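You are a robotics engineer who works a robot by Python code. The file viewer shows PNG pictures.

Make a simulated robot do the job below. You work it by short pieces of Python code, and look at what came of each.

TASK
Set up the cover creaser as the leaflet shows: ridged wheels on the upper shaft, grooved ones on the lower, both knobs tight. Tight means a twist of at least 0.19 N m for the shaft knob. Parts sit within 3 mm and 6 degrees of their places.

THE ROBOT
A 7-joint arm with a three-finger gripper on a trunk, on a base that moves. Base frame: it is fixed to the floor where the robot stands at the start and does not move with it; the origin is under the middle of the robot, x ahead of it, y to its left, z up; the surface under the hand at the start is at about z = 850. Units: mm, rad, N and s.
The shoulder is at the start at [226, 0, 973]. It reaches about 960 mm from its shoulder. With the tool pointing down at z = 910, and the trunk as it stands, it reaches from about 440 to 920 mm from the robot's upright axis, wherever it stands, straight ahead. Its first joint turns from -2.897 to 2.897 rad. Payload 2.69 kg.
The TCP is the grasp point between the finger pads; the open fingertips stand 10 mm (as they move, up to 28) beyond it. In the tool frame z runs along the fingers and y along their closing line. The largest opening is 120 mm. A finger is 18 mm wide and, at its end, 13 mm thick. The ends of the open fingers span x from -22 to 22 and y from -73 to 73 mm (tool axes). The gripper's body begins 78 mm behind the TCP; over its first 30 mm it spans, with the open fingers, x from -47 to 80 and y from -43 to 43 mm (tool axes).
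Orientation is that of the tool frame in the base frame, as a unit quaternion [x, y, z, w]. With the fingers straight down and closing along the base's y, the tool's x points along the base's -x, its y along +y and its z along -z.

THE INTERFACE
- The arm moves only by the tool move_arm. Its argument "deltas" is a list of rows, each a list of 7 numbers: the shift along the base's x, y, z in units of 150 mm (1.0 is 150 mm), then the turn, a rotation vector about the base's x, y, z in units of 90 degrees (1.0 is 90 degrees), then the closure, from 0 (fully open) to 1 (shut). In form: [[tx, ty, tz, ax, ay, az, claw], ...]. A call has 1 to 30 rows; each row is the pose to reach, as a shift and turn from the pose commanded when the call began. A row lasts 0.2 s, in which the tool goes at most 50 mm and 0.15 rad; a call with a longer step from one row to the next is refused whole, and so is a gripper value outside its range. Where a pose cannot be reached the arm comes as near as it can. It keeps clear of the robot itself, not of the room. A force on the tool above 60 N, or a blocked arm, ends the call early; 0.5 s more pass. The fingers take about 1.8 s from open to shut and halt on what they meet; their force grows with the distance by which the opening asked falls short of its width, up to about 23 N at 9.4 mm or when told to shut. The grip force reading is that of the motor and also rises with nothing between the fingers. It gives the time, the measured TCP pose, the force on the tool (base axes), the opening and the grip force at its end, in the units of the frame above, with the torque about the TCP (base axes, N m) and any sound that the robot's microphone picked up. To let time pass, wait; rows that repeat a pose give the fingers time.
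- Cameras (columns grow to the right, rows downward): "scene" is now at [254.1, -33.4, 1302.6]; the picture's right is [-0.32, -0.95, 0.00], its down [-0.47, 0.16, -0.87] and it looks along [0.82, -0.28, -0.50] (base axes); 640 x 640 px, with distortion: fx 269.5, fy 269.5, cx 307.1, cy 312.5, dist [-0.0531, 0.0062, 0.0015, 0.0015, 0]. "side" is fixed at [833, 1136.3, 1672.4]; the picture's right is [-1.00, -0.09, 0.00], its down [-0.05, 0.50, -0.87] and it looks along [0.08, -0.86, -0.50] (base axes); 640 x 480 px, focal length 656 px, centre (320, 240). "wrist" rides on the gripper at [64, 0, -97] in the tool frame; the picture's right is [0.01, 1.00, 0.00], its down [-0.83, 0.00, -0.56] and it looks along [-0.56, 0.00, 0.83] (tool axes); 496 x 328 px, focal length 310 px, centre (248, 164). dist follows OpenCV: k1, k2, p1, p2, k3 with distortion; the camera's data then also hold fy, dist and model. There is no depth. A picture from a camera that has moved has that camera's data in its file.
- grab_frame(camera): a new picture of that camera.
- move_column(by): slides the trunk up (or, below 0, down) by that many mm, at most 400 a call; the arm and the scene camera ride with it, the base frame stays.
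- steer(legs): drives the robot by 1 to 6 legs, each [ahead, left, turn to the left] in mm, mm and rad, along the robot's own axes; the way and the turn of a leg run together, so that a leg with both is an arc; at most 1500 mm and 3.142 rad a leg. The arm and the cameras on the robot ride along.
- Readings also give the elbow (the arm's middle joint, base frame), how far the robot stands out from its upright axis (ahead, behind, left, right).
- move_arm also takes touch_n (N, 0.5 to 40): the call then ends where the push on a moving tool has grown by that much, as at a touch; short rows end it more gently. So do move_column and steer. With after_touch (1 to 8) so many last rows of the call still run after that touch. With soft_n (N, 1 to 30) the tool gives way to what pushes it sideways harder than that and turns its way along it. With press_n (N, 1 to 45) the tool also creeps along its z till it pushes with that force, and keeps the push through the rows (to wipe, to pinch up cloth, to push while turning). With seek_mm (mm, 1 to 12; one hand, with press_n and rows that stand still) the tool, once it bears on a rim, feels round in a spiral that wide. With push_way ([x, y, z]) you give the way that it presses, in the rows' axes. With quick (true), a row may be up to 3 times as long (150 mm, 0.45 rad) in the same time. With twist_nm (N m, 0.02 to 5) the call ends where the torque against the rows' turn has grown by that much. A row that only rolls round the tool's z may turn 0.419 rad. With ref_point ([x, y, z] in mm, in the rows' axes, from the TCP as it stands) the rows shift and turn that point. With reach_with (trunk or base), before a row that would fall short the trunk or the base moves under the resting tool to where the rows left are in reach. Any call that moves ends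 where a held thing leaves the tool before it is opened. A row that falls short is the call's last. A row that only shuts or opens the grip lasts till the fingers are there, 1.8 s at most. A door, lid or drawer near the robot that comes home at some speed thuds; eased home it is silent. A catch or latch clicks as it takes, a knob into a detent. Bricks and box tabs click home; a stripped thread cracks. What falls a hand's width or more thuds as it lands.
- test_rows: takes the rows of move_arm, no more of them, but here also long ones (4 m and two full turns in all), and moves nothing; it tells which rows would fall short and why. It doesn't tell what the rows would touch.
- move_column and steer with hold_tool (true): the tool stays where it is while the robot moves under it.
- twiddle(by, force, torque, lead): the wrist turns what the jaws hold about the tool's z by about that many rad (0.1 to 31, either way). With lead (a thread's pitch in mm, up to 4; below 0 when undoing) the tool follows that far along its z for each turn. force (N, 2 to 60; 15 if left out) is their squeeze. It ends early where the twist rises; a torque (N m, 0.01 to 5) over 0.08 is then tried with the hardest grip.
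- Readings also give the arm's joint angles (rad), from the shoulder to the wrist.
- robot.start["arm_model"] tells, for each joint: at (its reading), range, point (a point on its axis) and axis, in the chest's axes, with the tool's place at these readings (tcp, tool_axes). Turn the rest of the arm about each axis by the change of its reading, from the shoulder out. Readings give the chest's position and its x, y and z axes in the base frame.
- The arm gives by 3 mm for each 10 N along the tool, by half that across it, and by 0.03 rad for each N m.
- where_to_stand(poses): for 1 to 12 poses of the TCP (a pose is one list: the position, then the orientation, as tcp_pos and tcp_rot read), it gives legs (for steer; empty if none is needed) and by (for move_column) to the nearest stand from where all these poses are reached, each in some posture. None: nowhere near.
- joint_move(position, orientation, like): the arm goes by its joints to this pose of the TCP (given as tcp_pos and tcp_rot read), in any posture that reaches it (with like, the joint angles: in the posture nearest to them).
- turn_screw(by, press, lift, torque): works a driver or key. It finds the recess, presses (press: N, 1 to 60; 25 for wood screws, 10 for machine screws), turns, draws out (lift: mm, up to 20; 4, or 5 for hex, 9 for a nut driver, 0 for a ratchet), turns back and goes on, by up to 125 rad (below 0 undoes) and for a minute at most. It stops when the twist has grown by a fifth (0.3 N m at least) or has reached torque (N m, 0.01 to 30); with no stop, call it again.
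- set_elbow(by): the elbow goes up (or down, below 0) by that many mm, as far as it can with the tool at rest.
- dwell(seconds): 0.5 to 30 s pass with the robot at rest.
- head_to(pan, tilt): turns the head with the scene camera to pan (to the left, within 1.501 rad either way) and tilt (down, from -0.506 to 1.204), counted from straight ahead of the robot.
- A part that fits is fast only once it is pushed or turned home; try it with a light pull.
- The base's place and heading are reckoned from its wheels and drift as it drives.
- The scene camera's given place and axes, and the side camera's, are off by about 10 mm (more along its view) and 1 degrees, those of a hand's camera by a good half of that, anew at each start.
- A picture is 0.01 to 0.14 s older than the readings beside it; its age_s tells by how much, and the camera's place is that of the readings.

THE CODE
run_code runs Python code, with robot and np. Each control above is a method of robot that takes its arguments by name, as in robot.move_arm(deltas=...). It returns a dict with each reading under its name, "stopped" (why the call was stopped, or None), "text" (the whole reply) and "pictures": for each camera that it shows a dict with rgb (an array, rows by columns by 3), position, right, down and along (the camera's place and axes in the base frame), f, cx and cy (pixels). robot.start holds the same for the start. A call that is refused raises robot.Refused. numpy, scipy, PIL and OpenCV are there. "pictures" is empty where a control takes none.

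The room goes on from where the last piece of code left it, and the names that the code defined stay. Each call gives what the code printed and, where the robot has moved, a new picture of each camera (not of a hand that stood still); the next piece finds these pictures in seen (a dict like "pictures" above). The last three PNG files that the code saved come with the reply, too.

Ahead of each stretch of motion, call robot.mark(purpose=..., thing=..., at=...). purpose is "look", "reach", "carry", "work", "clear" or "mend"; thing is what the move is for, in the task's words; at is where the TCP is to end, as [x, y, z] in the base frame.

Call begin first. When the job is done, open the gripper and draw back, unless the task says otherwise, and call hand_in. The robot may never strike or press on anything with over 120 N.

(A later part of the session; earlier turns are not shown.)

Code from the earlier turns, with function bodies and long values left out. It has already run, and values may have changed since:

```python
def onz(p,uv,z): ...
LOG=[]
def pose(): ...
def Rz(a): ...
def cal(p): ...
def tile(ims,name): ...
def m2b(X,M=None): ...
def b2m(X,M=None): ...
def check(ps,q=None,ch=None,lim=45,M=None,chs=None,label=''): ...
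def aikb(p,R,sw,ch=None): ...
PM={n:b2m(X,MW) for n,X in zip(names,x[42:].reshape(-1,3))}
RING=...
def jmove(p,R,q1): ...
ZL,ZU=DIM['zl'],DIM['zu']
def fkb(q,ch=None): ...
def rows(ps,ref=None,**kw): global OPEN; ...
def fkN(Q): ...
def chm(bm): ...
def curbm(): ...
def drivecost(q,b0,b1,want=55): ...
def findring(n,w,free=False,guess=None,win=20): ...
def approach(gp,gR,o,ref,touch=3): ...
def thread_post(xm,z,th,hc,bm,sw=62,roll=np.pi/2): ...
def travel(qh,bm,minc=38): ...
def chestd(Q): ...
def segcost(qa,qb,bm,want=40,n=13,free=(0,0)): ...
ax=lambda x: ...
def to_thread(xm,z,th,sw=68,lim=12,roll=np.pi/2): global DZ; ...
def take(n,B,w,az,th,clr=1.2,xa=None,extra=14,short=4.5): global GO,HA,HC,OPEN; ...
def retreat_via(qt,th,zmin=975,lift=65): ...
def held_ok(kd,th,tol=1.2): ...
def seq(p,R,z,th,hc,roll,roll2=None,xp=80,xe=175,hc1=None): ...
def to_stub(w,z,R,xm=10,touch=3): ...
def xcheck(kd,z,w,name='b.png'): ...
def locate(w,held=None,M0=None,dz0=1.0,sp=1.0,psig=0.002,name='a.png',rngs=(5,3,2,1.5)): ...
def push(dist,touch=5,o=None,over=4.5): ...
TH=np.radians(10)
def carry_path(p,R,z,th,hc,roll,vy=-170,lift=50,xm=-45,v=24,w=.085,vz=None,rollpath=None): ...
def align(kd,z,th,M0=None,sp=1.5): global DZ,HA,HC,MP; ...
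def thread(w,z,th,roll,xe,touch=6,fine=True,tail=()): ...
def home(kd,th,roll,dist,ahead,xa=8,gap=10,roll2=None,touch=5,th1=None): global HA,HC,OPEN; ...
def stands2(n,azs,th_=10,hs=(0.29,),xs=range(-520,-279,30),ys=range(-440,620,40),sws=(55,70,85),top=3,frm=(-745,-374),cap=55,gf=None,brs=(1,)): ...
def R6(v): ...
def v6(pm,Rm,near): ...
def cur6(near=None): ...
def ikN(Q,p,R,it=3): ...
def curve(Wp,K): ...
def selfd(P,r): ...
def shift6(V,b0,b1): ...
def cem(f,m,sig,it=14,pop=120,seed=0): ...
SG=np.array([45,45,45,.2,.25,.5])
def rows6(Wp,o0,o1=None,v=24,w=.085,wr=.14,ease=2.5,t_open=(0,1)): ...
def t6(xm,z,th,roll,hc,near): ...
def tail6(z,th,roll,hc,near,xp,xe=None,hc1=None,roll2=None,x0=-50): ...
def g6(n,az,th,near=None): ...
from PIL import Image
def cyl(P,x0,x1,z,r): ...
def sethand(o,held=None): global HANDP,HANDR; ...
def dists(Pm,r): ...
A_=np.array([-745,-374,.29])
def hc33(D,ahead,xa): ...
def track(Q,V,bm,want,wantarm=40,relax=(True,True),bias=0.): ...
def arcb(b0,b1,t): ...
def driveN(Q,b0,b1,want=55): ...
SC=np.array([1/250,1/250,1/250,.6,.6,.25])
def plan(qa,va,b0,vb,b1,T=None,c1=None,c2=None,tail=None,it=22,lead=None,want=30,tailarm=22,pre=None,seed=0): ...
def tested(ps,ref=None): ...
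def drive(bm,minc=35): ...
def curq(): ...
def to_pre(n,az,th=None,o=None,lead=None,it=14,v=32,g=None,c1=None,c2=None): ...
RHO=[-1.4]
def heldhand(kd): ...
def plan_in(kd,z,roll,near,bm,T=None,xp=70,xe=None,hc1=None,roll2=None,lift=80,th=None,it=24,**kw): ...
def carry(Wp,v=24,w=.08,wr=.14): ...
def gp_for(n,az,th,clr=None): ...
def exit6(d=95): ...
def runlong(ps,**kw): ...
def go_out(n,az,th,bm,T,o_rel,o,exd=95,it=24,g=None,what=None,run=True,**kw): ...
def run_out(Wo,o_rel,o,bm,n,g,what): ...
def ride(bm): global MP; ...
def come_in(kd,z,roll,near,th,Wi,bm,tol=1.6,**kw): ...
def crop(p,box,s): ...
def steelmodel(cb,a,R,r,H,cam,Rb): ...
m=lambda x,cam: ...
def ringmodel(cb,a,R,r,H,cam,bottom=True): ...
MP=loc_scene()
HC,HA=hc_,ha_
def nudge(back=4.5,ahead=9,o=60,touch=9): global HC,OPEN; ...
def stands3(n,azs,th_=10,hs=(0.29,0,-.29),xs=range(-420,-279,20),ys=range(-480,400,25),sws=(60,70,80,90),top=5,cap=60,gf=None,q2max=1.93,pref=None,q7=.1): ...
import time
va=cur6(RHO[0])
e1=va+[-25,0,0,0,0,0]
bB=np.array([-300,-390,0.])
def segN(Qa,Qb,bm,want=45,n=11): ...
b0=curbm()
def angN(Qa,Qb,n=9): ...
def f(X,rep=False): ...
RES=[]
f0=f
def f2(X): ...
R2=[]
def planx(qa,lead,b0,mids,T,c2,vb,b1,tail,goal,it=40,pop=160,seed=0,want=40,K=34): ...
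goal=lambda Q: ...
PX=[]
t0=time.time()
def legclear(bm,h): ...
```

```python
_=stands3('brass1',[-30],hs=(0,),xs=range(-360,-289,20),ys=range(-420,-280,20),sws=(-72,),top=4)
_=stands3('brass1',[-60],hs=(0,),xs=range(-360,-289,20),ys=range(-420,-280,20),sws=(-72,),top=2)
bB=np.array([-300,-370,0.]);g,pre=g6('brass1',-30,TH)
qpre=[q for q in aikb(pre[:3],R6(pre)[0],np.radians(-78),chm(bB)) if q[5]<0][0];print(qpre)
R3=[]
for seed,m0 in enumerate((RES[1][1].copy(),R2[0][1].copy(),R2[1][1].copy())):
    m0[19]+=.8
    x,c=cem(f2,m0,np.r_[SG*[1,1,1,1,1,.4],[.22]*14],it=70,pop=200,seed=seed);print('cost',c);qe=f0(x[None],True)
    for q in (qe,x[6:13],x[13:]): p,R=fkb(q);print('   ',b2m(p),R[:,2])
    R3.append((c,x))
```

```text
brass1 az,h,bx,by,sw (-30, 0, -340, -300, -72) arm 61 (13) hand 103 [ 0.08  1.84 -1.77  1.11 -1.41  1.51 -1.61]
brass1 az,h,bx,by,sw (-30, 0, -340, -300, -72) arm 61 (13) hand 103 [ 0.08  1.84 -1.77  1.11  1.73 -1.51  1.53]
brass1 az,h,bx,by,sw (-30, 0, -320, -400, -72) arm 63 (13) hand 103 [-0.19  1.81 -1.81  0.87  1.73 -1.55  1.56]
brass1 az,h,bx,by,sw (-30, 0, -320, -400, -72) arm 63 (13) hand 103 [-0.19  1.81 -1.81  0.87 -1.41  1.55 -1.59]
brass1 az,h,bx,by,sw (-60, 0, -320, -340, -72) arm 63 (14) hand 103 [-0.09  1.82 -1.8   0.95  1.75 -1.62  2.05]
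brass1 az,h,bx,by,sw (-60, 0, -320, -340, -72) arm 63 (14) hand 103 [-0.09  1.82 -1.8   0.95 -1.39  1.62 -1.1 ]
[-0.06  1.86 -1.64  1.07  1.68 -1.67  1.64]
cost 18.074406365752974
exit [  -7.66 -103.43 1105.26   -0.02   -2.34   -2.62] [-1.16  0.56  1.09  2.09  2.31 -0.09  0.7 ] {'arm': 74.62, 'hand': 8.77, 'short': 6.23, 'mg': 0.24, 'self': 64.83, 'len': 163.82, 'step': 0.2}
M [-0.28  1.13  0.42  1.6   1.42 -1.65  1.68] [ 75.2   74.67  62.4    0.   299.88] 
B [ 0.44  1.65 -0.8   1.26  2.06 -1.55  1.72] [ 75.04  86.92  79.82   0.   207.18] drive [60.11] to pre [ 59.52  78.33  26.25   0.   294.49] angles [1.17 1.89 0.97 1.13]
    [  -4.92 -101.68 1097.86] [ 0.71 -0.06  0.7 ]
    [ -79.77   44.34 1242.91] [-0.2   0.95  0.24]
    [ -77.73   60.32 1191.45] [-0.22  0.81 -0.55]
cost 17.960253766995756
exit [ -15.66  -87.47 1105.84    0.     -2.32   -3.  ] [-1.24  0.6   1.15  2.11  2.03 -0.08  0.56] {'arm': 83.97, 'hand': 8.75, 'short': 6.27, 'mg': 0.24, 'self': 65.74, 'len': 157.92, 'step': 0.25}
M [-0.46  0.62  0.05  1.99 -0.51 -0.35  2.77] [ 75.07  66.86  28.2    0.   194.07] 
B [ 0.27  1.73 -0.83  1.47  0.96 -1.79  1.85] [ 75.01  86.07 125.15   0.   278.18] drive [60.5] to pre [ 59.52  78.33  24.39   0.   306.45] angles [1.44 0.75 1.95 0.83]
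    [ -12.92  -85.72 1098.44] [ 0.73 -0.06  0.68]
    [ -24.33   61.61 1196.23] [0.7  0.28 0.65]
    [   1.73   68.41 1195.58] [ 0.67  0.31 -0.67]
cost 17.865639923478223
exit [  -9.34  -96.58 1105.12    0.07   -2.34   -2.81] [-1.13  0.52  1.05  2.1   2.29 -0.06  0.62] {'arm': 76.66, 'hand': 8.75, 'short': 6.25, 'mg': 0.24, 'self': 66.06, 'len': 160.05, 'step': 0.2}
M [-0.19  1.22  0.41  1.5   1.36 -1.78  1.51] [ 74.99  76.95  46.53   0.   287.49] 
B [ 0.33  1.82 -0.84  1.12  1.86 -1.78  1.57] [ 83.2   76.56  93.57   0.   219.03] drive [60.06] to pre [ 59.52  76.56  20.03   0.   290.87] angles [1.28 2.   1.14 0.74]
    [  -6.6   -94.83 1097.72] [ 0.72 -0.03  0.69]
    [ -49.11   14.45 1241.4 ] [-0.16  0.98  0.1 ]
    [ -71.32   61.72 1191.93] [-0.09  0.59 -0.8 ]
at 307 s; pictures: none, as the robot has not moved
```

```python
XS=R3[2][1];Wx=np.array([va,e1+[-25,0,0,0,0,0],XS[:6]]);ps=[(*pose(),62)]+rows6(Wx,62,68,v=30,w=.12,wr=.145,ease=2,t_open=(.6,1));print(len(ps))
check(ps[1:],lim=25)
robot.mark(purpose='clear',thing='upper ridged wheel',at=[float(v) for v in ps[-1][0]]);r=runlong(ps);assert not r['stopped']
qM,qB=XS[6:13],XS[13:];print(segN(curq()[None],qM[None],curbm()))
```

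```text
13
 n 12 err 0.0 q [-1.1   0.51  1.    2.12  2.33 -0.02  0.58] margin [1.62 1.2  1.46 0.41 0.24 1.3  2.  ] maxstep 0.10 elbow [ 145. -422.  719.] {('shaftU', 'palm'): (2, 0), ('shaftL', 'knuckle'): (12, 0), ('shaftU', 'knuckle'): (16, 2)}
stop: None | t 310.0 tcp [599.3, -426.0, 1106.0] F [0.3, 0.2, -0.4] T [-0.01, 0.02, 0.0] w 67.8 ff 0.0
   q [-1.098, 0.51, 0.998, 2.121, 2.288, -0.019, 0.621] elbow [147.3, -421.2, 720.4] base [-152.2, -648.8, 0.214] chest z 1023.6
    ["joints allow a turn about the tool's z of: [2.793, -6.283]"]
(array([1.53]), array([[ 74.57,  79.87,  49.53,   0.  , 283.58]]))
at 310 s; pictures: scene, wrist, side
```

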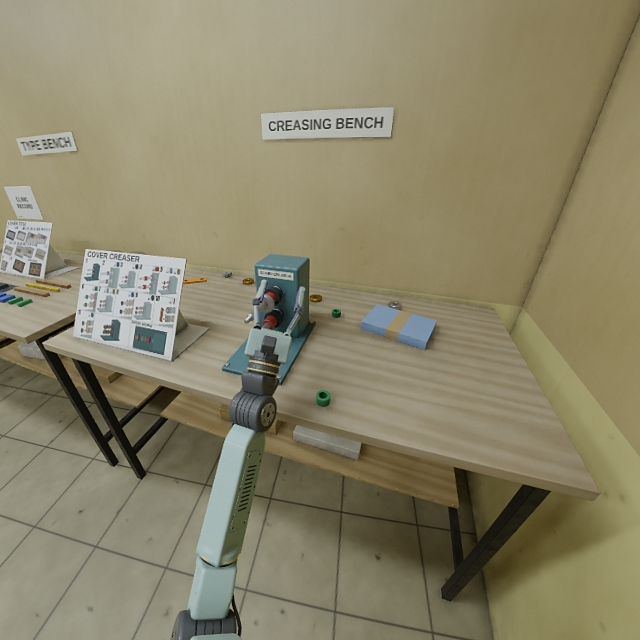

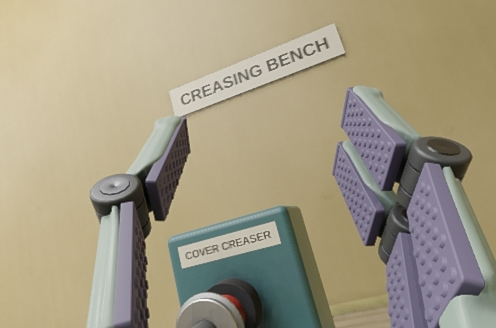

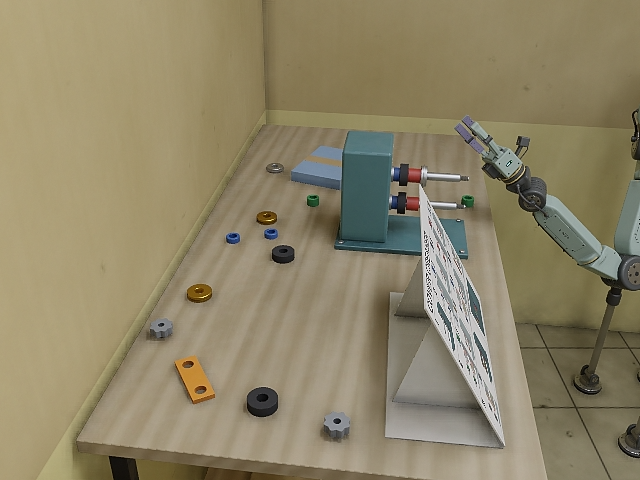

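```python
robot.mark(purpose='reach',thing='grooved wheel',at=[float(v) for v in m2b(g[:3])])
r=jmove(*fkb(qM),qM);print(qM);c,i=segN(curq()[None],qB[None],curbm());print(i)
assert i[0,0]>55 and np.abs(curq()-qM).max()<.35
r=jmove(*fkb(qB),qB);print(qB,driveN(curq()[None],curbm(),bB))
```

```text
stop: None | t 312.8 tcp [568.7, -312.7, 1240.1] F [-0.2, 1.0, 0.2] T [-0.04, 0.01, 0.01] w 67.8 ff 0.0
   q [-0.169, 1.213, 0.389, 1.508, 1.379, -1.768, 1.515] elbow [400.0, -482.8, 929.6] base [-152.2, -648.8, 0.214] chest z 1023.3
[-0.19  1.22  0.41  1.5   1.36 -1.78  1.51]
[[ 81.02  76.56  90.88   0.   214.29]]
stop: None | t 315.3 tcp [551.5, -263.6, 1190.4] F [-0.1, 0.3, -0.2] T [-0.03, -0.01, 0.0] w 67.8 ff 0.1
   q [0.302, 1.787, -0.777, 1.121, 1.796, -1.827, 1.58] elbow [415.5, -605.9, 1124.4] base [-152.2, -648.8, 0.214] chest z 1022.9
[ 0.33  1.82 -0.84  1.12  1.86 -1.78  1.57] (array([0.]), array([59.77]))
at 315 s; pictures: scene, wrist, side
```

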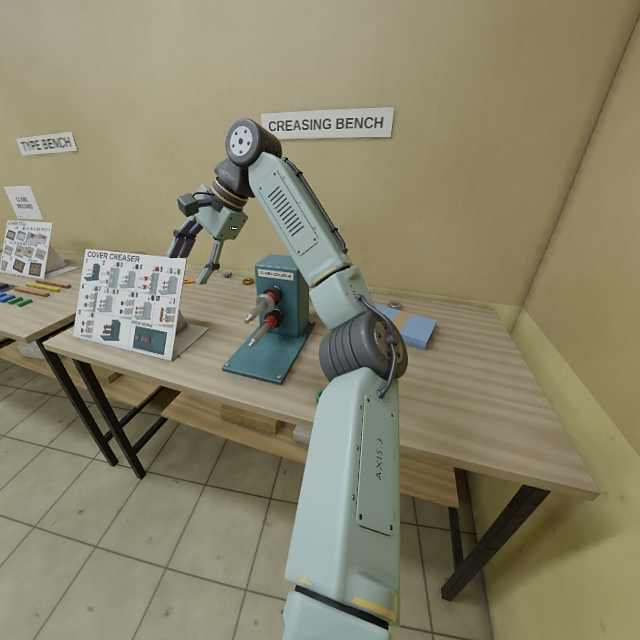

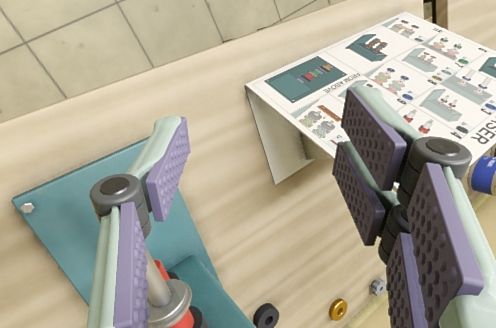

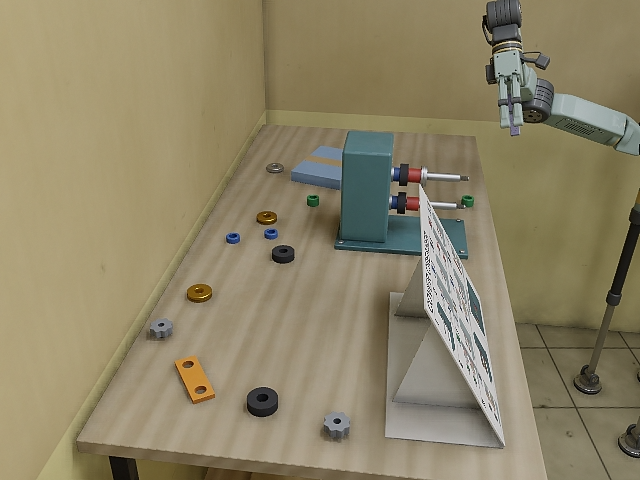

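```python
RHO[0]=cur6(0.3)[5];print(cur6(RHO[0]));ride(bB);w=to_pre('brass1',-30,TH,o=68,it=20)
Image.fromarray(crop(w,(200,20,330,150),7)).save('a.png')
```

```text
[ -69.57   62.1  1190.4     0.62    0.14    0.24]
drive clearance 60
stop: None | t 318.3 tcp [1065.8, -509.5, 1191.0] F [0.4, -0.1, -0.3] T [0.02, 0.0, 0.01] w 67.8 ff 0.0
   q [0.3, 1.789, -0.777, 1.119, 1.794, -1.827, 1.58] elbow [839.0, -799.2, 1126.0] base [281.5, -675.4, -0.076] chest z 1022.6
  fit n 38 med|r| 0.06 inl 1.00
scene: machine [ 613.962 -329.465   -0.088] change [-2.149  1.374 -0.011]
stand [-300.827 -373.772    0.012]
plan cost 1.46
   {'arm': 75.86, 'hand': 59.32, 'short': 0.0, 'mg': 0.15, 'self': 82.09, 'len': 286.67, 'step': 0.03}
   {'arm': 72.89, 'hand': 2.2, 'short': 0.0, 'mg': 0.21, 'self': 96.23, 'len': 58.0, 'step': 0.04}
   q [-0.07  1.7  -1.36  1.06  1.4  -1.83  1.64] [-0.04  1.62 -1.4   1.1   1.36 -1.76  1.64]
   ctrl [[473, -98, 1107, 0.4, -0.0, 0.5], [478, -60, 1023, 0.1, -0.1, 0.5], [481, -24, 939, -0.1, -0.2, 0.5]]
stop: None | t 321.1 tcp [1091.2, -395.5, 939.2] F [0.0, -0.6, 0.4] T [0.0, -0.01, -0.01] w 67.8 ff 0.0
   q [-0.059, 1.731, -1.396, 1.075, 1.456, -1.815, 1.649] elbow [859.6, -665.8, 1086.1] base [281.9, -675.5, -0.078] chest z 1022.9
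    ["joints allow a turn about the tool's z of: [1.396, -4.538]"]
at 321 s; pictures: scene, wrist, side, b.png, a.png
```

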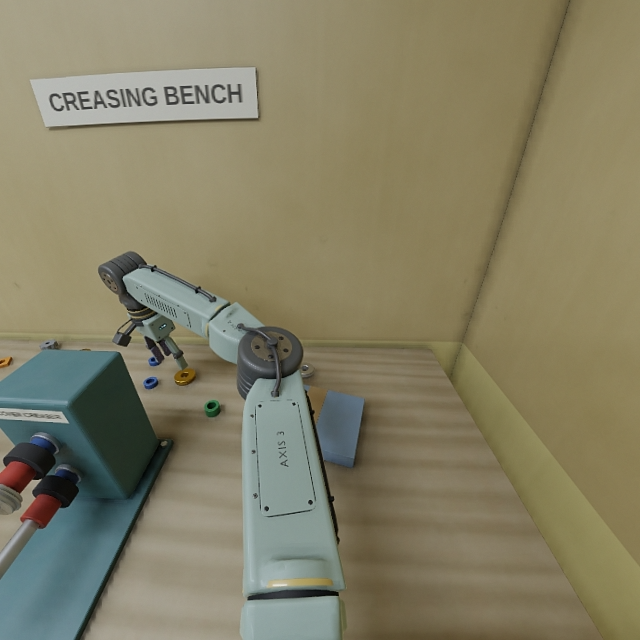

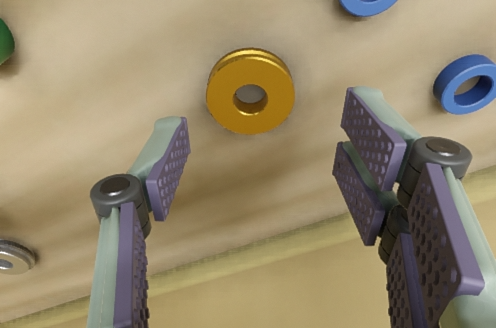

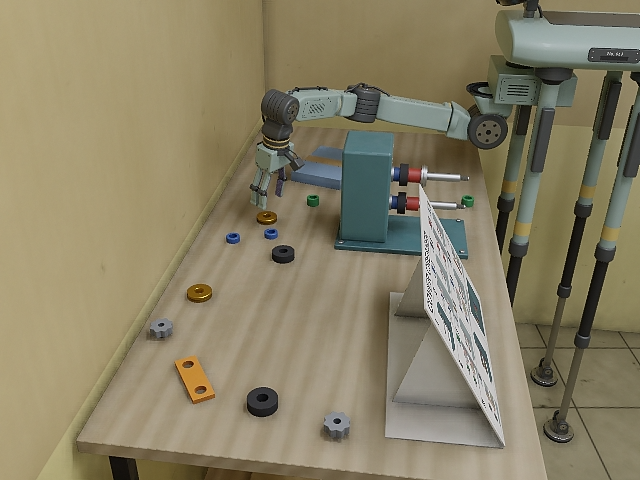

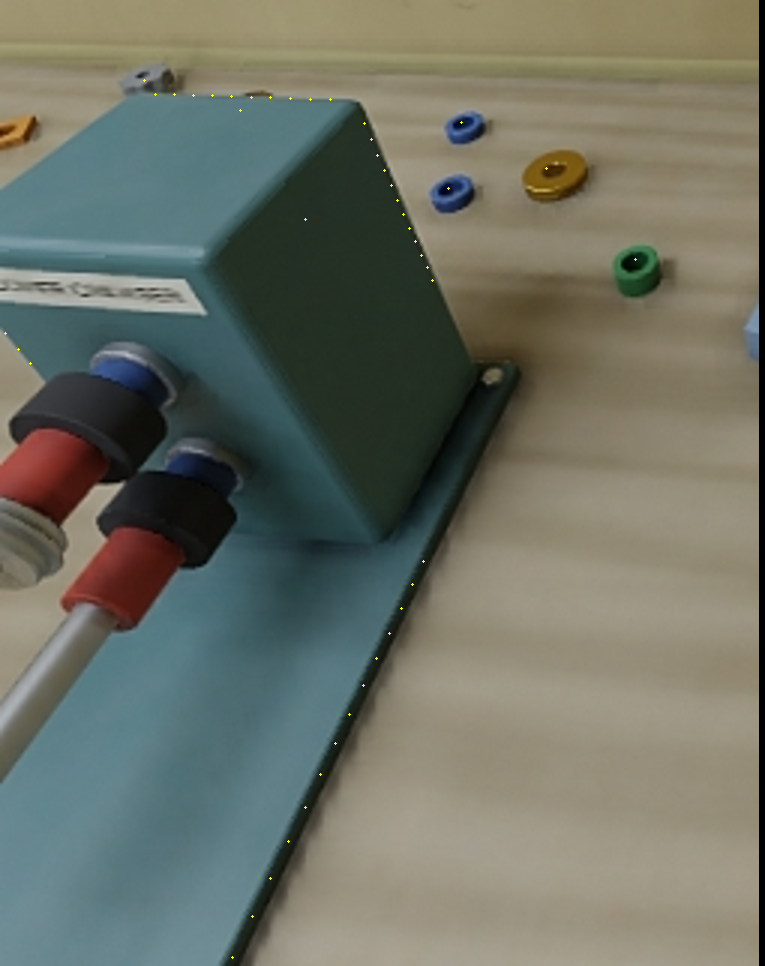

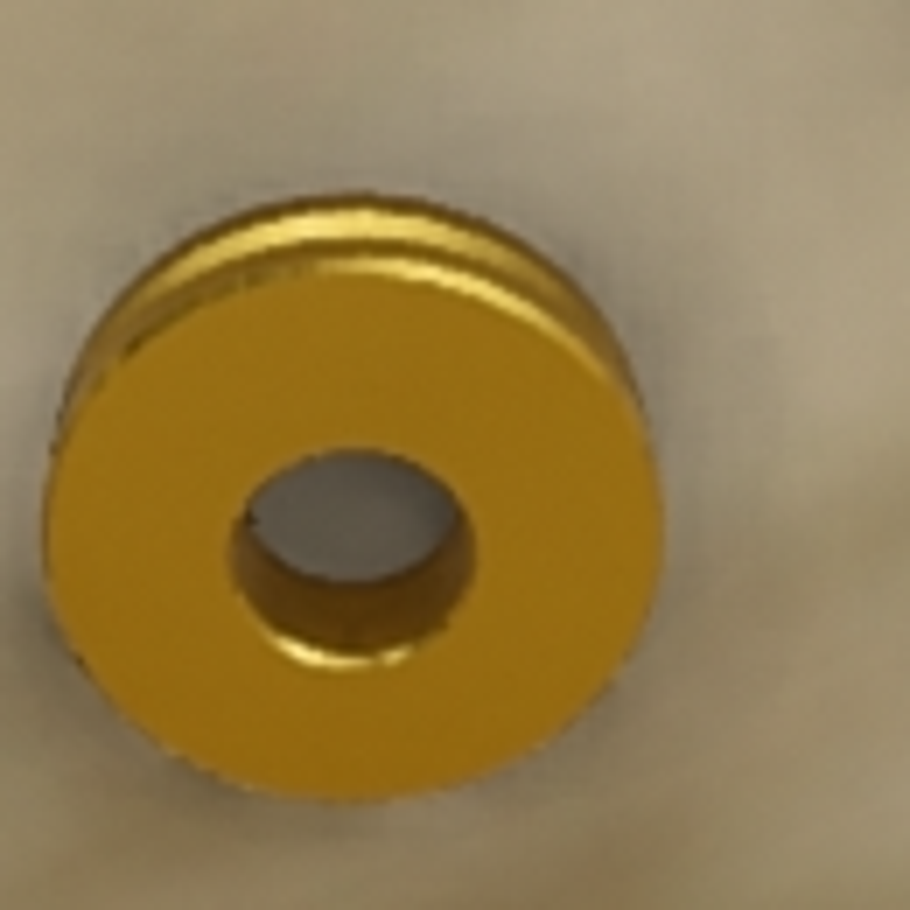

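```python
B,im=findring('brass1',w,free=True);tile([im],'a.png');p=cal(w)
print('brass1',b2m(B),PM['brass1'],'blueF',b2m(onz(p,(474,89),862)),PM['blueF'],'steelF',b2m(onz(p,(5,264),863)),PM['steelF'])
```

```text
fit n 80 med|r| 0.11 inl 0.99
brass1 at [1102.28 -411.52   26.87   10.16   11.65  849.9 ] shift [-0.28 -8.4 ]
brass1 [493.63 -38.89 849.9 ] [493.17 -30.5  863.95] blueF [554.62  79.87 862.  ] [554.59  82.09 861.85] steelF [ 536.52 -355.62  863.  ] [ 532.42 -351.05  863.  ]
at 321 s; pictures: a.png
```

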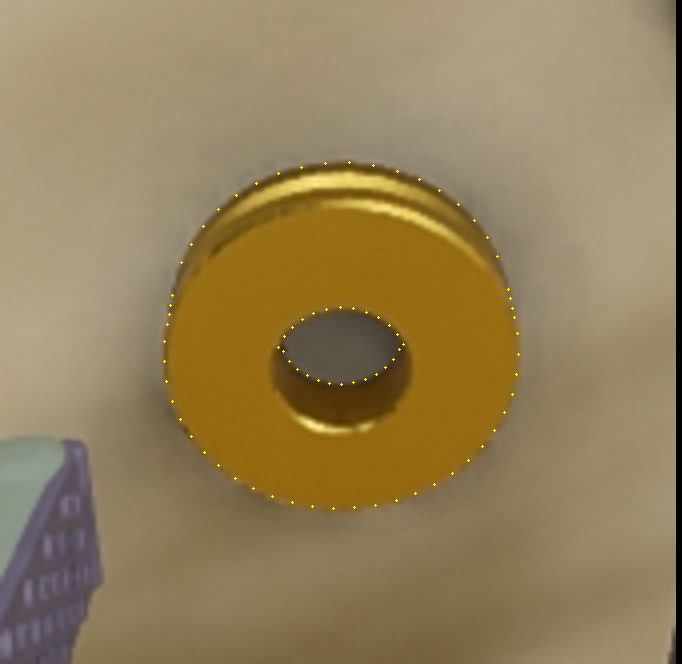

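```python
RING['brass']=(26.92,10.15,11.7)
prev=None
for i,l in enumerate(LOG):
    if 'chest position' not in l: continue
    c=np.array(l['chest position'])
    if prev is not None and (l.get('finger_force',0)>5 or 'left the tool' in str(l.get('stopped'))) and np.linalg.norm(c-prev[0])<50:
        dq=np.abs(np.array(l['joint angles'])-prev[2]);dt=l['time']-prev[1]
        if dq.max()>.15: print(i,'dchest',(c-prev[0]).round(1),'dt %.1f'%dt,'dq',dq.round(2),'dw %.1f'%(l['width']-prev[3]),l['finger_force'])
    prev=(c,l['time'],np.array(l['joint angles']),l['width'])
```

```text
11 dchest [0. 0. 0.] dt 1.9 dq [0.57 0.14 0.2  0.87 0.02 0.23 0.62] dw 0.0 23.0
12 dchest [-0.5  2.   0.6] dt 3.4 dq [0.87 0.3  0.84 0.48 0.75 2.16 0.2 ] dw 0.0 23.1
13 dchest [0.  0.1 0. ] dt 3.3 dq [0.21 0.   0.01 0.14 0.14 0.01 0.04] dw 0.0 22.6
14 dchest [-0.1 -0.1  0. ] dt 3.9 dq [0.18 0.02 0.   0.16 0.09 0.01 0.03] dw 0.0 22.8
17 dchest [-0.1  0.   0.1] dt 5.7 dq [0.21 0.06 0.   0.31 0.07 0.1  0.04] dw 0.0 23.5
25 dchest [ 0.2  0.2 -0.2] dt 1.4 dq [0.09 0.06 0.21 0.07 0.06 0.18 0.01] dw 0.0 23.2
26 dchest [ 0.  -0.1  0.1] dt 2.0 dq [0.43 0.05 0.55 0.84 0.64 0.3  0.16] dw -0.7 23.0
28 dchest [-0.5 -0.1  3.7] dt 2.7 dq [0.46 0.16 0.2  0.14 0.17 0.33 0.46] dw -32.5 18.4
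31 dchest [ 0.  -0.1  0. ] dt 2.7 dq [0.6  0.09 0.3  0.84 0.11 0.46 0.84] dw 0.0 23.1
32 dchest [-0.1  0.1 -0.1] dt 2.6 dq [0.59 0.26 0.5  0.15 0.75 1.54 0.29] dw -1.9 22.3
34 dchest [ 0.5 -0.3 -1.4] dt 3.7 dq [1.23 0.2  0.39 0.79 0.64 2.22 1.28] dw -1.6 19.5
42 dchest [ 1.9  0.6 -0.8] dt 1.4 dq [0.19 0.08 0.06 0.29 0.   0.13 0.11] dw -4.1 0.1
43 dchest [-2.2  0.5 -0.3] dt 2.5 dq [0.15 0.02 0.17 0.14 0.02 0.09 0.02] dw 4.0 23.0
46 dchest [ 1.4 -0.7  1.1] dt 3.3 dq [0.32 0.04 0.19 0.5  0.23 0.23 0.26] dw 0.0 22.8
47 dchest [0.1 0.  0. ] dt 2.7 dq [0.47 0.19 0.12 0.37 0.43 0.29 0.03] dw 0.0 23.2
48 dchest [0. 0. 0.] dt 3.6 dq [0.31 0.59 0.02 0.13 0.03 0.44 0.12] dw 0.0 22.4
50 dchest [ 0.7  1.5 -0.8] dt 4.5 dq [0.23 0.03 0.04 0.18 0.13 0.02 0.06] dw 0.0 22.4
51 dchest [-0.1 -0.1  0.1] dt 2.8 dq [0.18 0.19 0.06 0.02 0.14 0.6  0.29] dw 0.0 22.7
52 dchest [0. 0. 0.] dt 5.5 dq [0.22 0.07 0.01 0.31 0.05 0.1  0.  ] dw 0.0 22.8
55 dchest [-0.6  0.1 -4.1] dt 5.6 dq [1.36 0.9  0.35 1.6  0.63 0.75 1.06] dw 0.0 23.0
56 dchest [-0.1  0.1  0. ] dt 6.1 dq [0.39 0.09 0.1  0.28 0.25 0.05 0.14] dw 0.0 22.5
57 dchest [ 0.1 -0.1  0. ] dt 4.5 dq [0.34 0.11 0.29 0.04 0.14 0.71 0.72] dw 0.7 22.9
59 dchest [-0.1  0.   0. ] dt 4.8 dq [0.14 0.1  0.02 0.26 0.05 0.13 0.03] dw 0.0 23.2
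64 dchest [-0.6 -0.5 -3.1] dt 3.4 dq [0.06 0.26 0.06 0.68 0.14 0.1  1.37] dw 0.0 22.2
66 dchest [-1.1 -0.3  0.5] dt 5.3 dq [0.76 1.37 0.34 0.54 0.01 0.81 1.47] dw 0.0 22.7
67 dchest [0.1 0.  0. ] dt 4.1 dq [0.18 0.11 0.01 0.14 0.05 0.13 0.03] dw -0.5 22.4
69 dchest [0. 0. 0.] dt 3.0 dq [0.12 0.22 0.11 0.39 0.6  0.36 0.49] dw 1.2 22.3
70 dchest [-0.4  0.   0. ] dt 5.1 dq [0.24 0.14 0.04 0.32 0.05 0.07 0.13] dw 0.0 22.6
74 dchest [ 0.   0.  -0.3] dt 4.8 dq [1.36 0.42 0.41 0.96 0.78 0.48 1.13] dw 0.0 22.2
75 dchest [ 0.  -0.6  1.2] dt 9.8 dq [0.49 0.06 0.05 0.54 0.12 0.08 0.02] dw 0.0 22.9
79 dchest [ 0.   0.  -0.1] dt 2.3 dq [0.1  0.07 0.04 0.15 0.03 0.06 0.06] dw -15.6 22.9
80 dchest [0.2 0.1 0.2] dt 3.8 dq [0.41 0.16 0.21 0.48 0.22 0.26 1.76] dw 0.0 22.5
82 dchest [-0.3  0.2  0. ] dt 4.8 dq [0.9  0.82 0.13 0.28 0.67 0.37 1.31] dw 0.0 23.3
83 dchest [-0.1  0.   0. ] dt 9.8 dq [0.54 0.12 0.12 0.51 0.03 0.09 0.13] dw 0.0 23.2
89 dchest [0.2 0.  1.6] dt 2.5 dq [0.59 0.14 0.26 0.8  0.08 0.44 0.98] dw -45.0 1.9
93 dchest [-1.  -0.2 -0.5] dt 1.8 dq [0.2  0.03 0.12 0.22 0.03 0.08 0.29] dw 0.0 22.4
94 dchest [ 0.   0.5 -2.7] dt 1.8 dq [0.28 0.15 0.12 0.32 0.08 0.24 0.52] dw -0.3 20.8
95 dchest [ 0.1 -0.1  0. ] dt 2.0 dq [0.16 0.14 0.05 0.18 0.1  0.15 0.35] dw 0.0 20.7
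97 dchest [-0.4 -0.2 -0.1] dt 3.4 dq [0.1  0.53 0.04 0.36 0.66 0.31 0.47] dw 0.0 21.0
98 dchest [0.  0.  0.3] dt 8.3 dq [0.5  0.07 0.13 0.38 0.26 0.04 0.12] dw 0.0 20.3
at 321 s; pictures: none, as the robot has not moved
```

```python
B,im=findring('brass1',w);w,im=take('brass1',B,w,np.radians(-30)+MP[2],TH,clr=1.1,xa=1,extra=14,short=None);tile([im],'a.png')
OUT={}
for key,(roll,near,bm,T) in enumerate(((-85,1.7,A_,[470,-250,980,0,-.4,.9]),(-85,1.7,np.array([-830,-150,0.]),[470,-330,980,0,-.4,.9]),(85,-1.7,A_,[470,-250,980,0,-.4,-.5]))):
    print('==',roll,bm);OUT[key]=plan_in('brass',ZL,roll,near,bm,T=T,xp=112,th=TH,lift=45)
```

```text
fit n 80 med|r| 0.11 inl 0.99
brass1 at [1102.37 -411.58   26.92   10.16   11.62  849.72] shift [-0.18 -8.47]
stop: None | t 323.8 tcp [1098.4, -408.3, 882.2] F [0.0, -0.8, 0.1] T [0.01, -0.01, 0.02] w 53.5 ff 22.1
   q [-0.014, 1.66, -1.449, 1.14, 1.415, -1.738, 1.665] elbow [867.0, -678.9, 1061.3] base [281.9, -675.5, -0.078] chest z 1023.0
    ["joints allow a turn about the tool's z of: [1.396, -4.538]"]
  fit n 68 med|r| 0.20 inl 0.91
in hand [ 1.526 -0.058 32.094] d [-0.299 -0.058  0.303] tilt [-0.342  0.008]
== -85 [-745.   -374.      0.29]
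plan cost 5.44
   {'arm': 55.14, 'hand': -7.81, 'short': 6.26, 'mg': 0.24, 'self': 48.48, 'len': 327.04, 'step': 0.16}
   {'drive': 55.14}
   {'arm': 98.51, 'hand': 30.37, 'short': 0.0, 'mg': 0.09, 'self': 54.6, 'len': 161.0, 'step': 0.2}
   {'arm': 45.05, 'hand': -36.24, 'short': 0.0, 'mg': 0.18, 'self': 145.97, 'len': 162.0, 'step': 0.11}
   q [ 0.93  1.76 -1.38  2.19  0.93 -1.5   1.06] [ 0.28  0.79 -1.3   2.08 -0.85 -1.92  2.66] [ 0.3   0.91 -1.14  1.7  -0.65 -1.57  2.81]
   ctrl [[489, -36, 927, -0.1, -0.2, 0.5], [467, -168, 997, 0.1, -0.3, -0.0], [476, -322, 985, -0.1, -0.9, -0.3]]
   ctrl [[-66, -101, 913, 0.9, -1.7, 0.8], [-82, 4, 945, -0.3, -1.5, 1.8]]
== -85 [-830. -150.    0.]
plan cost 4.12
   {'arm': 58.23, 'hand': -7.97, 'short': 6.39, 'mg': 0.24, 'self': 49.92, 'len': 292.64, 'step': 0.11}
   {'drive': 54.99}
   {'arm': 171.92, 'hand': 33.96, 'short': 0.0, 'mg': 0.14, 'self': 52.89, 'len': 90.25, 'step': 0.12}
   {'arm': 57.07, 'hand': -36.24, 'short': 0.0, 'mg': 0.1, 'self': 135.48, 'len': 162.0, 'step': 0.14}
   q [ 0.91  1.76 -1.29  2.26  1.12 -1.54  0.79] [ 0.62  0.9  -1.53  2.28 -0.56 -1.7   2.78] [ 0.47  1.03 -1.33  1.8  -0.42 -1.36  2.9 ]
   ctrl [[489, -36, 927, -0.1, -0.2, 0.5], [451, -155, 972, 0.0, -0.3, -0.2], [427, -288, 987, -0.0, -0.8, -0.6]]
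   ctrl [[-86, -44, 957, 0.1, -1.3, 0.3], [-82, 4, 945, -0.3, -1.5, 1.8]]
== 85 [-745.   -374.      0.29]
plan cost 3.66
   {'arm': 65.33, 'hand': -8.03, 'short': 6.44, 'mg': 0.25, 'self': 49.08, 'len': 274.53, 'step': 0.16}
   {'drive': 55.65}
   {'arm': 189.76, 'hand': 33.96, 'short': 0.0, 'mg': 0.15, 'self': 48.08, 'len': 81.97, 'step': 0.06}
   {'arm': 58.24, 'hand': -36.24, 'short': 0.0, 'mg': 0.15, 'self': 56.99, 'len': 162.0, 'step': 0.12}
   q [ 0.79  1.85 -1.3   2.2   1.31 -1.66  0.36] [ 0.39  1.97 -2.05  2.31  0.23 -1.86  0.57] [ 0.47  1.96 -2.12  1.91  0.14 -1.4   0.54]
   ctrl [[489, -36, 927, -0.1, -0.2, 0.5], [446, -140, 961, -0.0, -0.4, -0.2], [398, -262, 983, -0.1, -0.6, -1.1]]
   ctrl [[-92, -32, 964, 0.1, -1.1, -1.6], [-82, -4, 945, 0.3, -1.5, -1.8]]
at 324 s; pictures: scene, wrist, side, a.png
```

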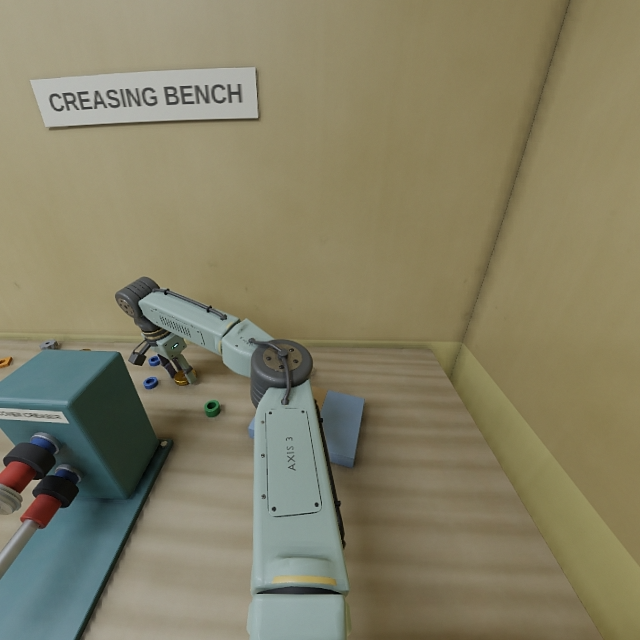

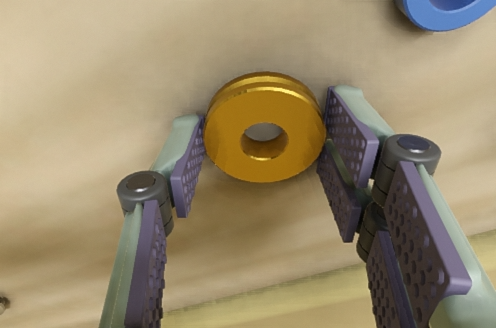

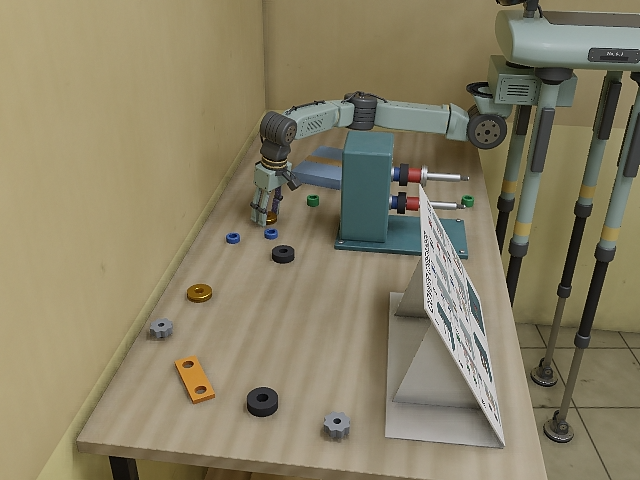

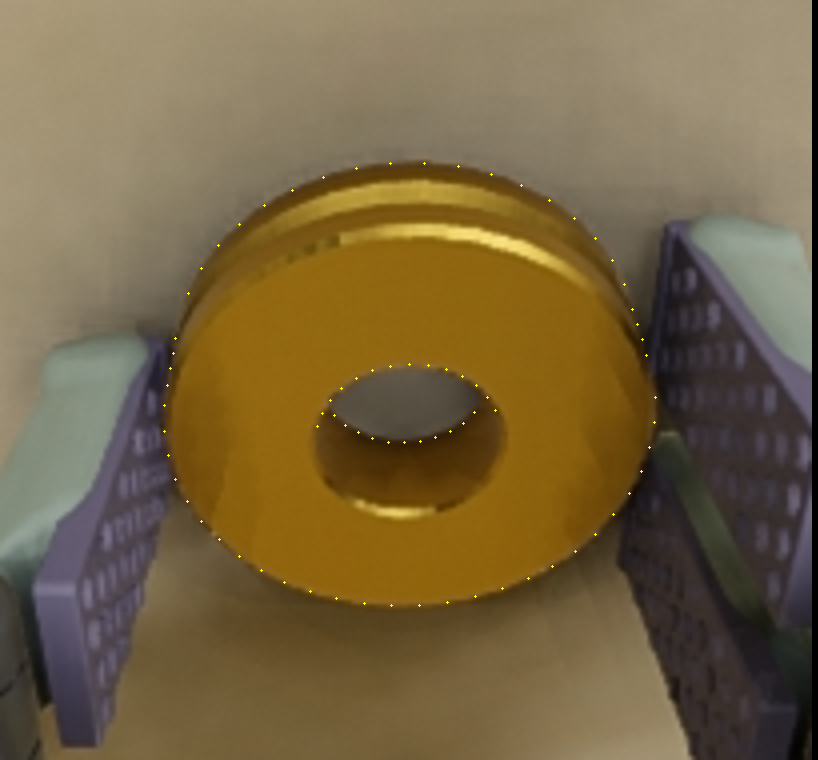

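```python
A2=np.array([-825,-270,.15]);Wi,qi=plan_in('brass',ZL,85,-1.7,A2,T=[430,-260,975,0,-.6,-.9],xp=112,th=TH,lift=45)
```

```text
plan cost 3.59
   {'arm': 38.41, 'hand': -8.01, 'short': 6.43, 'mg': 0.15, 'self': 36.24, 'len': 270.35, 'step': 0.14}
   {'drive': 55.18}
   {'arm': 189.68, 'hand': 33.96, 'short': 0.0, 'mg': 0.15, 'self': 36.44, 'len': 76.86, 'step': 0.06}
   {'arm': 57.94, 'hand': -36.24, 'short': 0.0, 'mg': 0.21, 'self': 55.79, 'len': 162.0, 'step': 0.14}
   q [ 0.79  1.99 -1.46  2.26  1.05 -1.53  0.39] [ 0.57  1.93 -2.02  2.3   0.03 -1.61  0.48] [ 0.53  1.88 -2.06  1.81 -0.01 -1.18  0.49]
   ctrl [[489, -36, 927, -0.1, -0.2, 0.5], [457, -134, 964, -0.2, -0.5, -0.3], [433, -265, 986, -0.2, -0.9, -1.2]]
   ctrl [[-96, -35, 966, 0.2, -1.2, -1.5], [-82, -4, 945, 0.3, -1.5, -1.8]]
at 324 s; pictures: none, as the robot has not moved
```

```python
robot.mark(purpose='carry',thing='grooved wheel to the lower shaft',at=[float(v) for v in m2b(Wi[-1][-1][:3])])
def staged(Wp,kd,th,n=2,tol=1.5,v=17,w=.055,wr=.1):
    global HC,HA
    ps=rows6(Wp,0,0,v=v,w=w,wr=wr);print('rows',len(ps));ims=[];ks=np.linspace(0,len(ps),n+1).round().astype(int)
    for a,b_ in zip(ks[:-1],ks[1:]):
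        tested(ps[a:b_]);r=rows(ps[a:b_]);assert not r['stopped'],'stopped';ok,im=held_ok(kd,th,tol);ims.append(im);tile(ims,'c.png');assert ok,'grip moved'
    RHO[0]=Wp[-1][5]
staged(Wi[0],'brass',TH)
```

```text
rows 23
stop: None | t 326.7 tcp [1059.1, -509.7, 960.0] F [-0.1, 0.1, -2.7] T [0.0, 0.07, -0.04] w 53.5 ff 21.7
   q [0.353, 1.831, -1.426, 1.733, 1.34, -1.73, 1.047] elbow [837.5, -806.8, 1119.3] base [281.9, -675.5, -0.076] chest z 1024.4
    ["joints allow a turn about the tool's z of: [1.92, -4.014]"]
  fit n 70 med|r| 0.11 inl 0.96
in hand [ 1.596 -0.129 32.181] d [ 0.07  -0.071  0.087] tilt [-0.231  0.718]
held: edge points 68
stop: None | t 329.3 tcp [1021.6, -631.6, 987.1] F [-0.2, 0.3, -2.0] T [0.01, 0.01, 0.0] w 53.5 ff 22.4
   q [0.787, 1.902, -1.395, 2.258, 1.03, -1.623, 0.328] elbow [753.2, -926.3, 1142.7] base [281.9, -675.5, -0.078] chest z 1022.6
    ["joints allow a turn about the tool's z of: [2.967, -3.316]"]
  fit n 69 med|r| 0.23 inl 0.93
in hand [ 1.46  -0.06  32.207] d [-0.066 -0.002  0.113] tilt [-0.129  0.146]
held: edge points 66
at 329 s; pictures: scene, wrist, side, c.png
```

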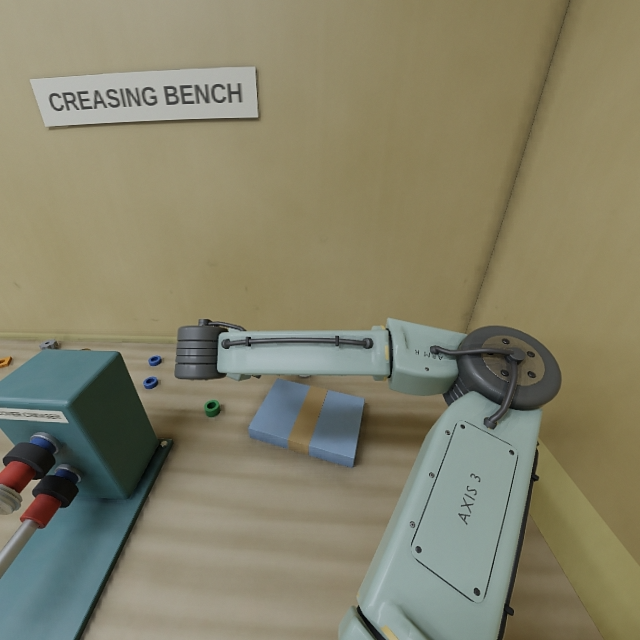

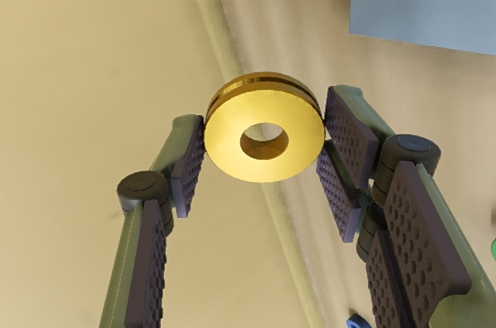

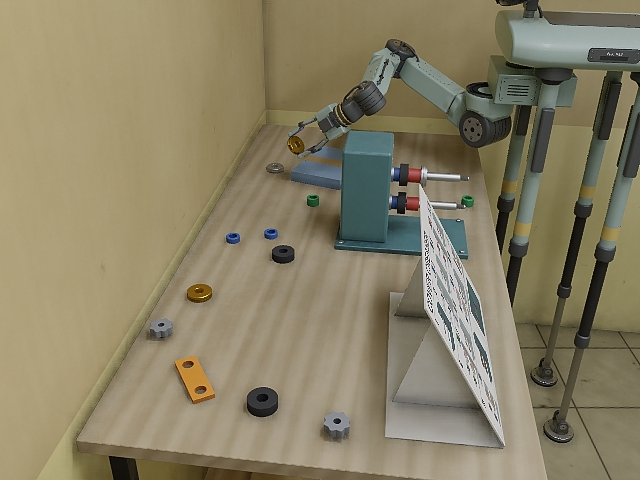

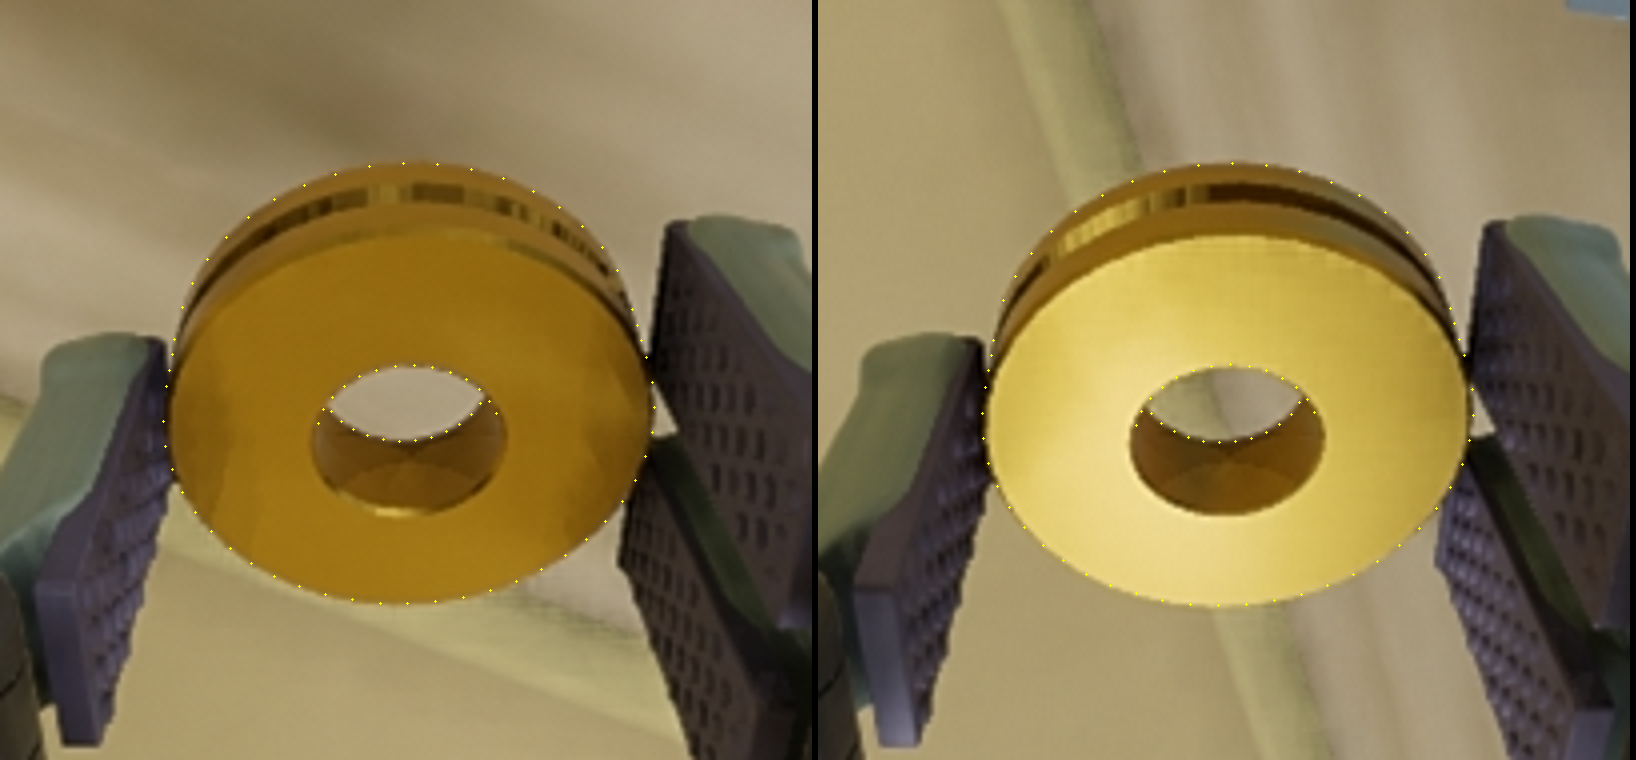

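```python
ride(A2);Wj,qj=plan_in('brass',ZL,85,-1.7,A2,lift=0,th=TH,it=16,xp=112);carry(Wj[0],v=17,w=.055,wr=.1);w=align('brass',ZL,TH,sp=3)
```

```text
drive clearance 59
stop: None | t 332.2 tcp [499.3, -388.0, 987.5] F [-0.2, -0.3, -2.1] T [0.01, 0.03, 0.02] w 52.9 ff 22.3
   q [0.787, 1.904, -1.395, 2.258, 1.028, -1.625, 0.33] elbow [272.3, -717.0, 1147.4] base [-227.9, -525.2, 0.048] chest z 1022.9
  fit n 25 med|r| 0.09 inl 0.84
scene: machine [ 613.16  -339.825   -0.082] change [ -0.803 -10.36    0.006]
stand [-823.028 -253.712    0.13 ]
plan cost 1.02
   {'arm': 189.64, 'hand': 33.96, 'short': 0.0, 'mg': 0.21, 'self': 45.58, 'len': 82.2, 'step': 0.06}
   {'arm': 57.71, 'hand': -36.24, 'short': 0.0, 'mg': 0.25, 'self': 57.54, 'len': 162.0, 'step': 0.13}
   q [ 0.61  1.88 -1.99  2.32 -0.01 -1.6   0.43] [ 0.56  1.84 -2.02  1.84 -0.04 -1.17  0.45]
   ctrl [[-98, -39, 975, 0.0, -1.1, -1.5], [-88, -19, 958, 0.1, -1.3, -1.7], [-82, -4, 945, 0.3, -1.5, -1.8]]
rows 15
stop: None | t 335.5 tcp [532.9, -337.4, 943.9] F [-0.9, -0.5, -2.4] T [-0.01, 0.07, 0.0] w 52.9 ff 21.9
   q [0.642, 1.845, -1.943, 2.335, -0.014, -1.6, 0.367] elbow [307.0, -680.8, 1107.6] base [-227.9, -525.2, 0.048] chest z 1024.4
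    ["joints allow a turn about the tool's z of: [4.189, -3.665]"]
  fit n 67 med|r| 0.11 inl 0.96
in hand [ 0.007 -0.085 32.842] d [-1.519 -0.027  0.748] tilt [-0.277  0.437]
  fit n 85 med|r| 0.34 inl 0.78
machine [ 616.499 -340.438   -0.082    1.296] change [ 3.339 -0.614 -0.   ]
ring face [-48.924   1.111  -1.56 ]
at 336 s; pictures: scene, wrist, side, a.png, b.png
```

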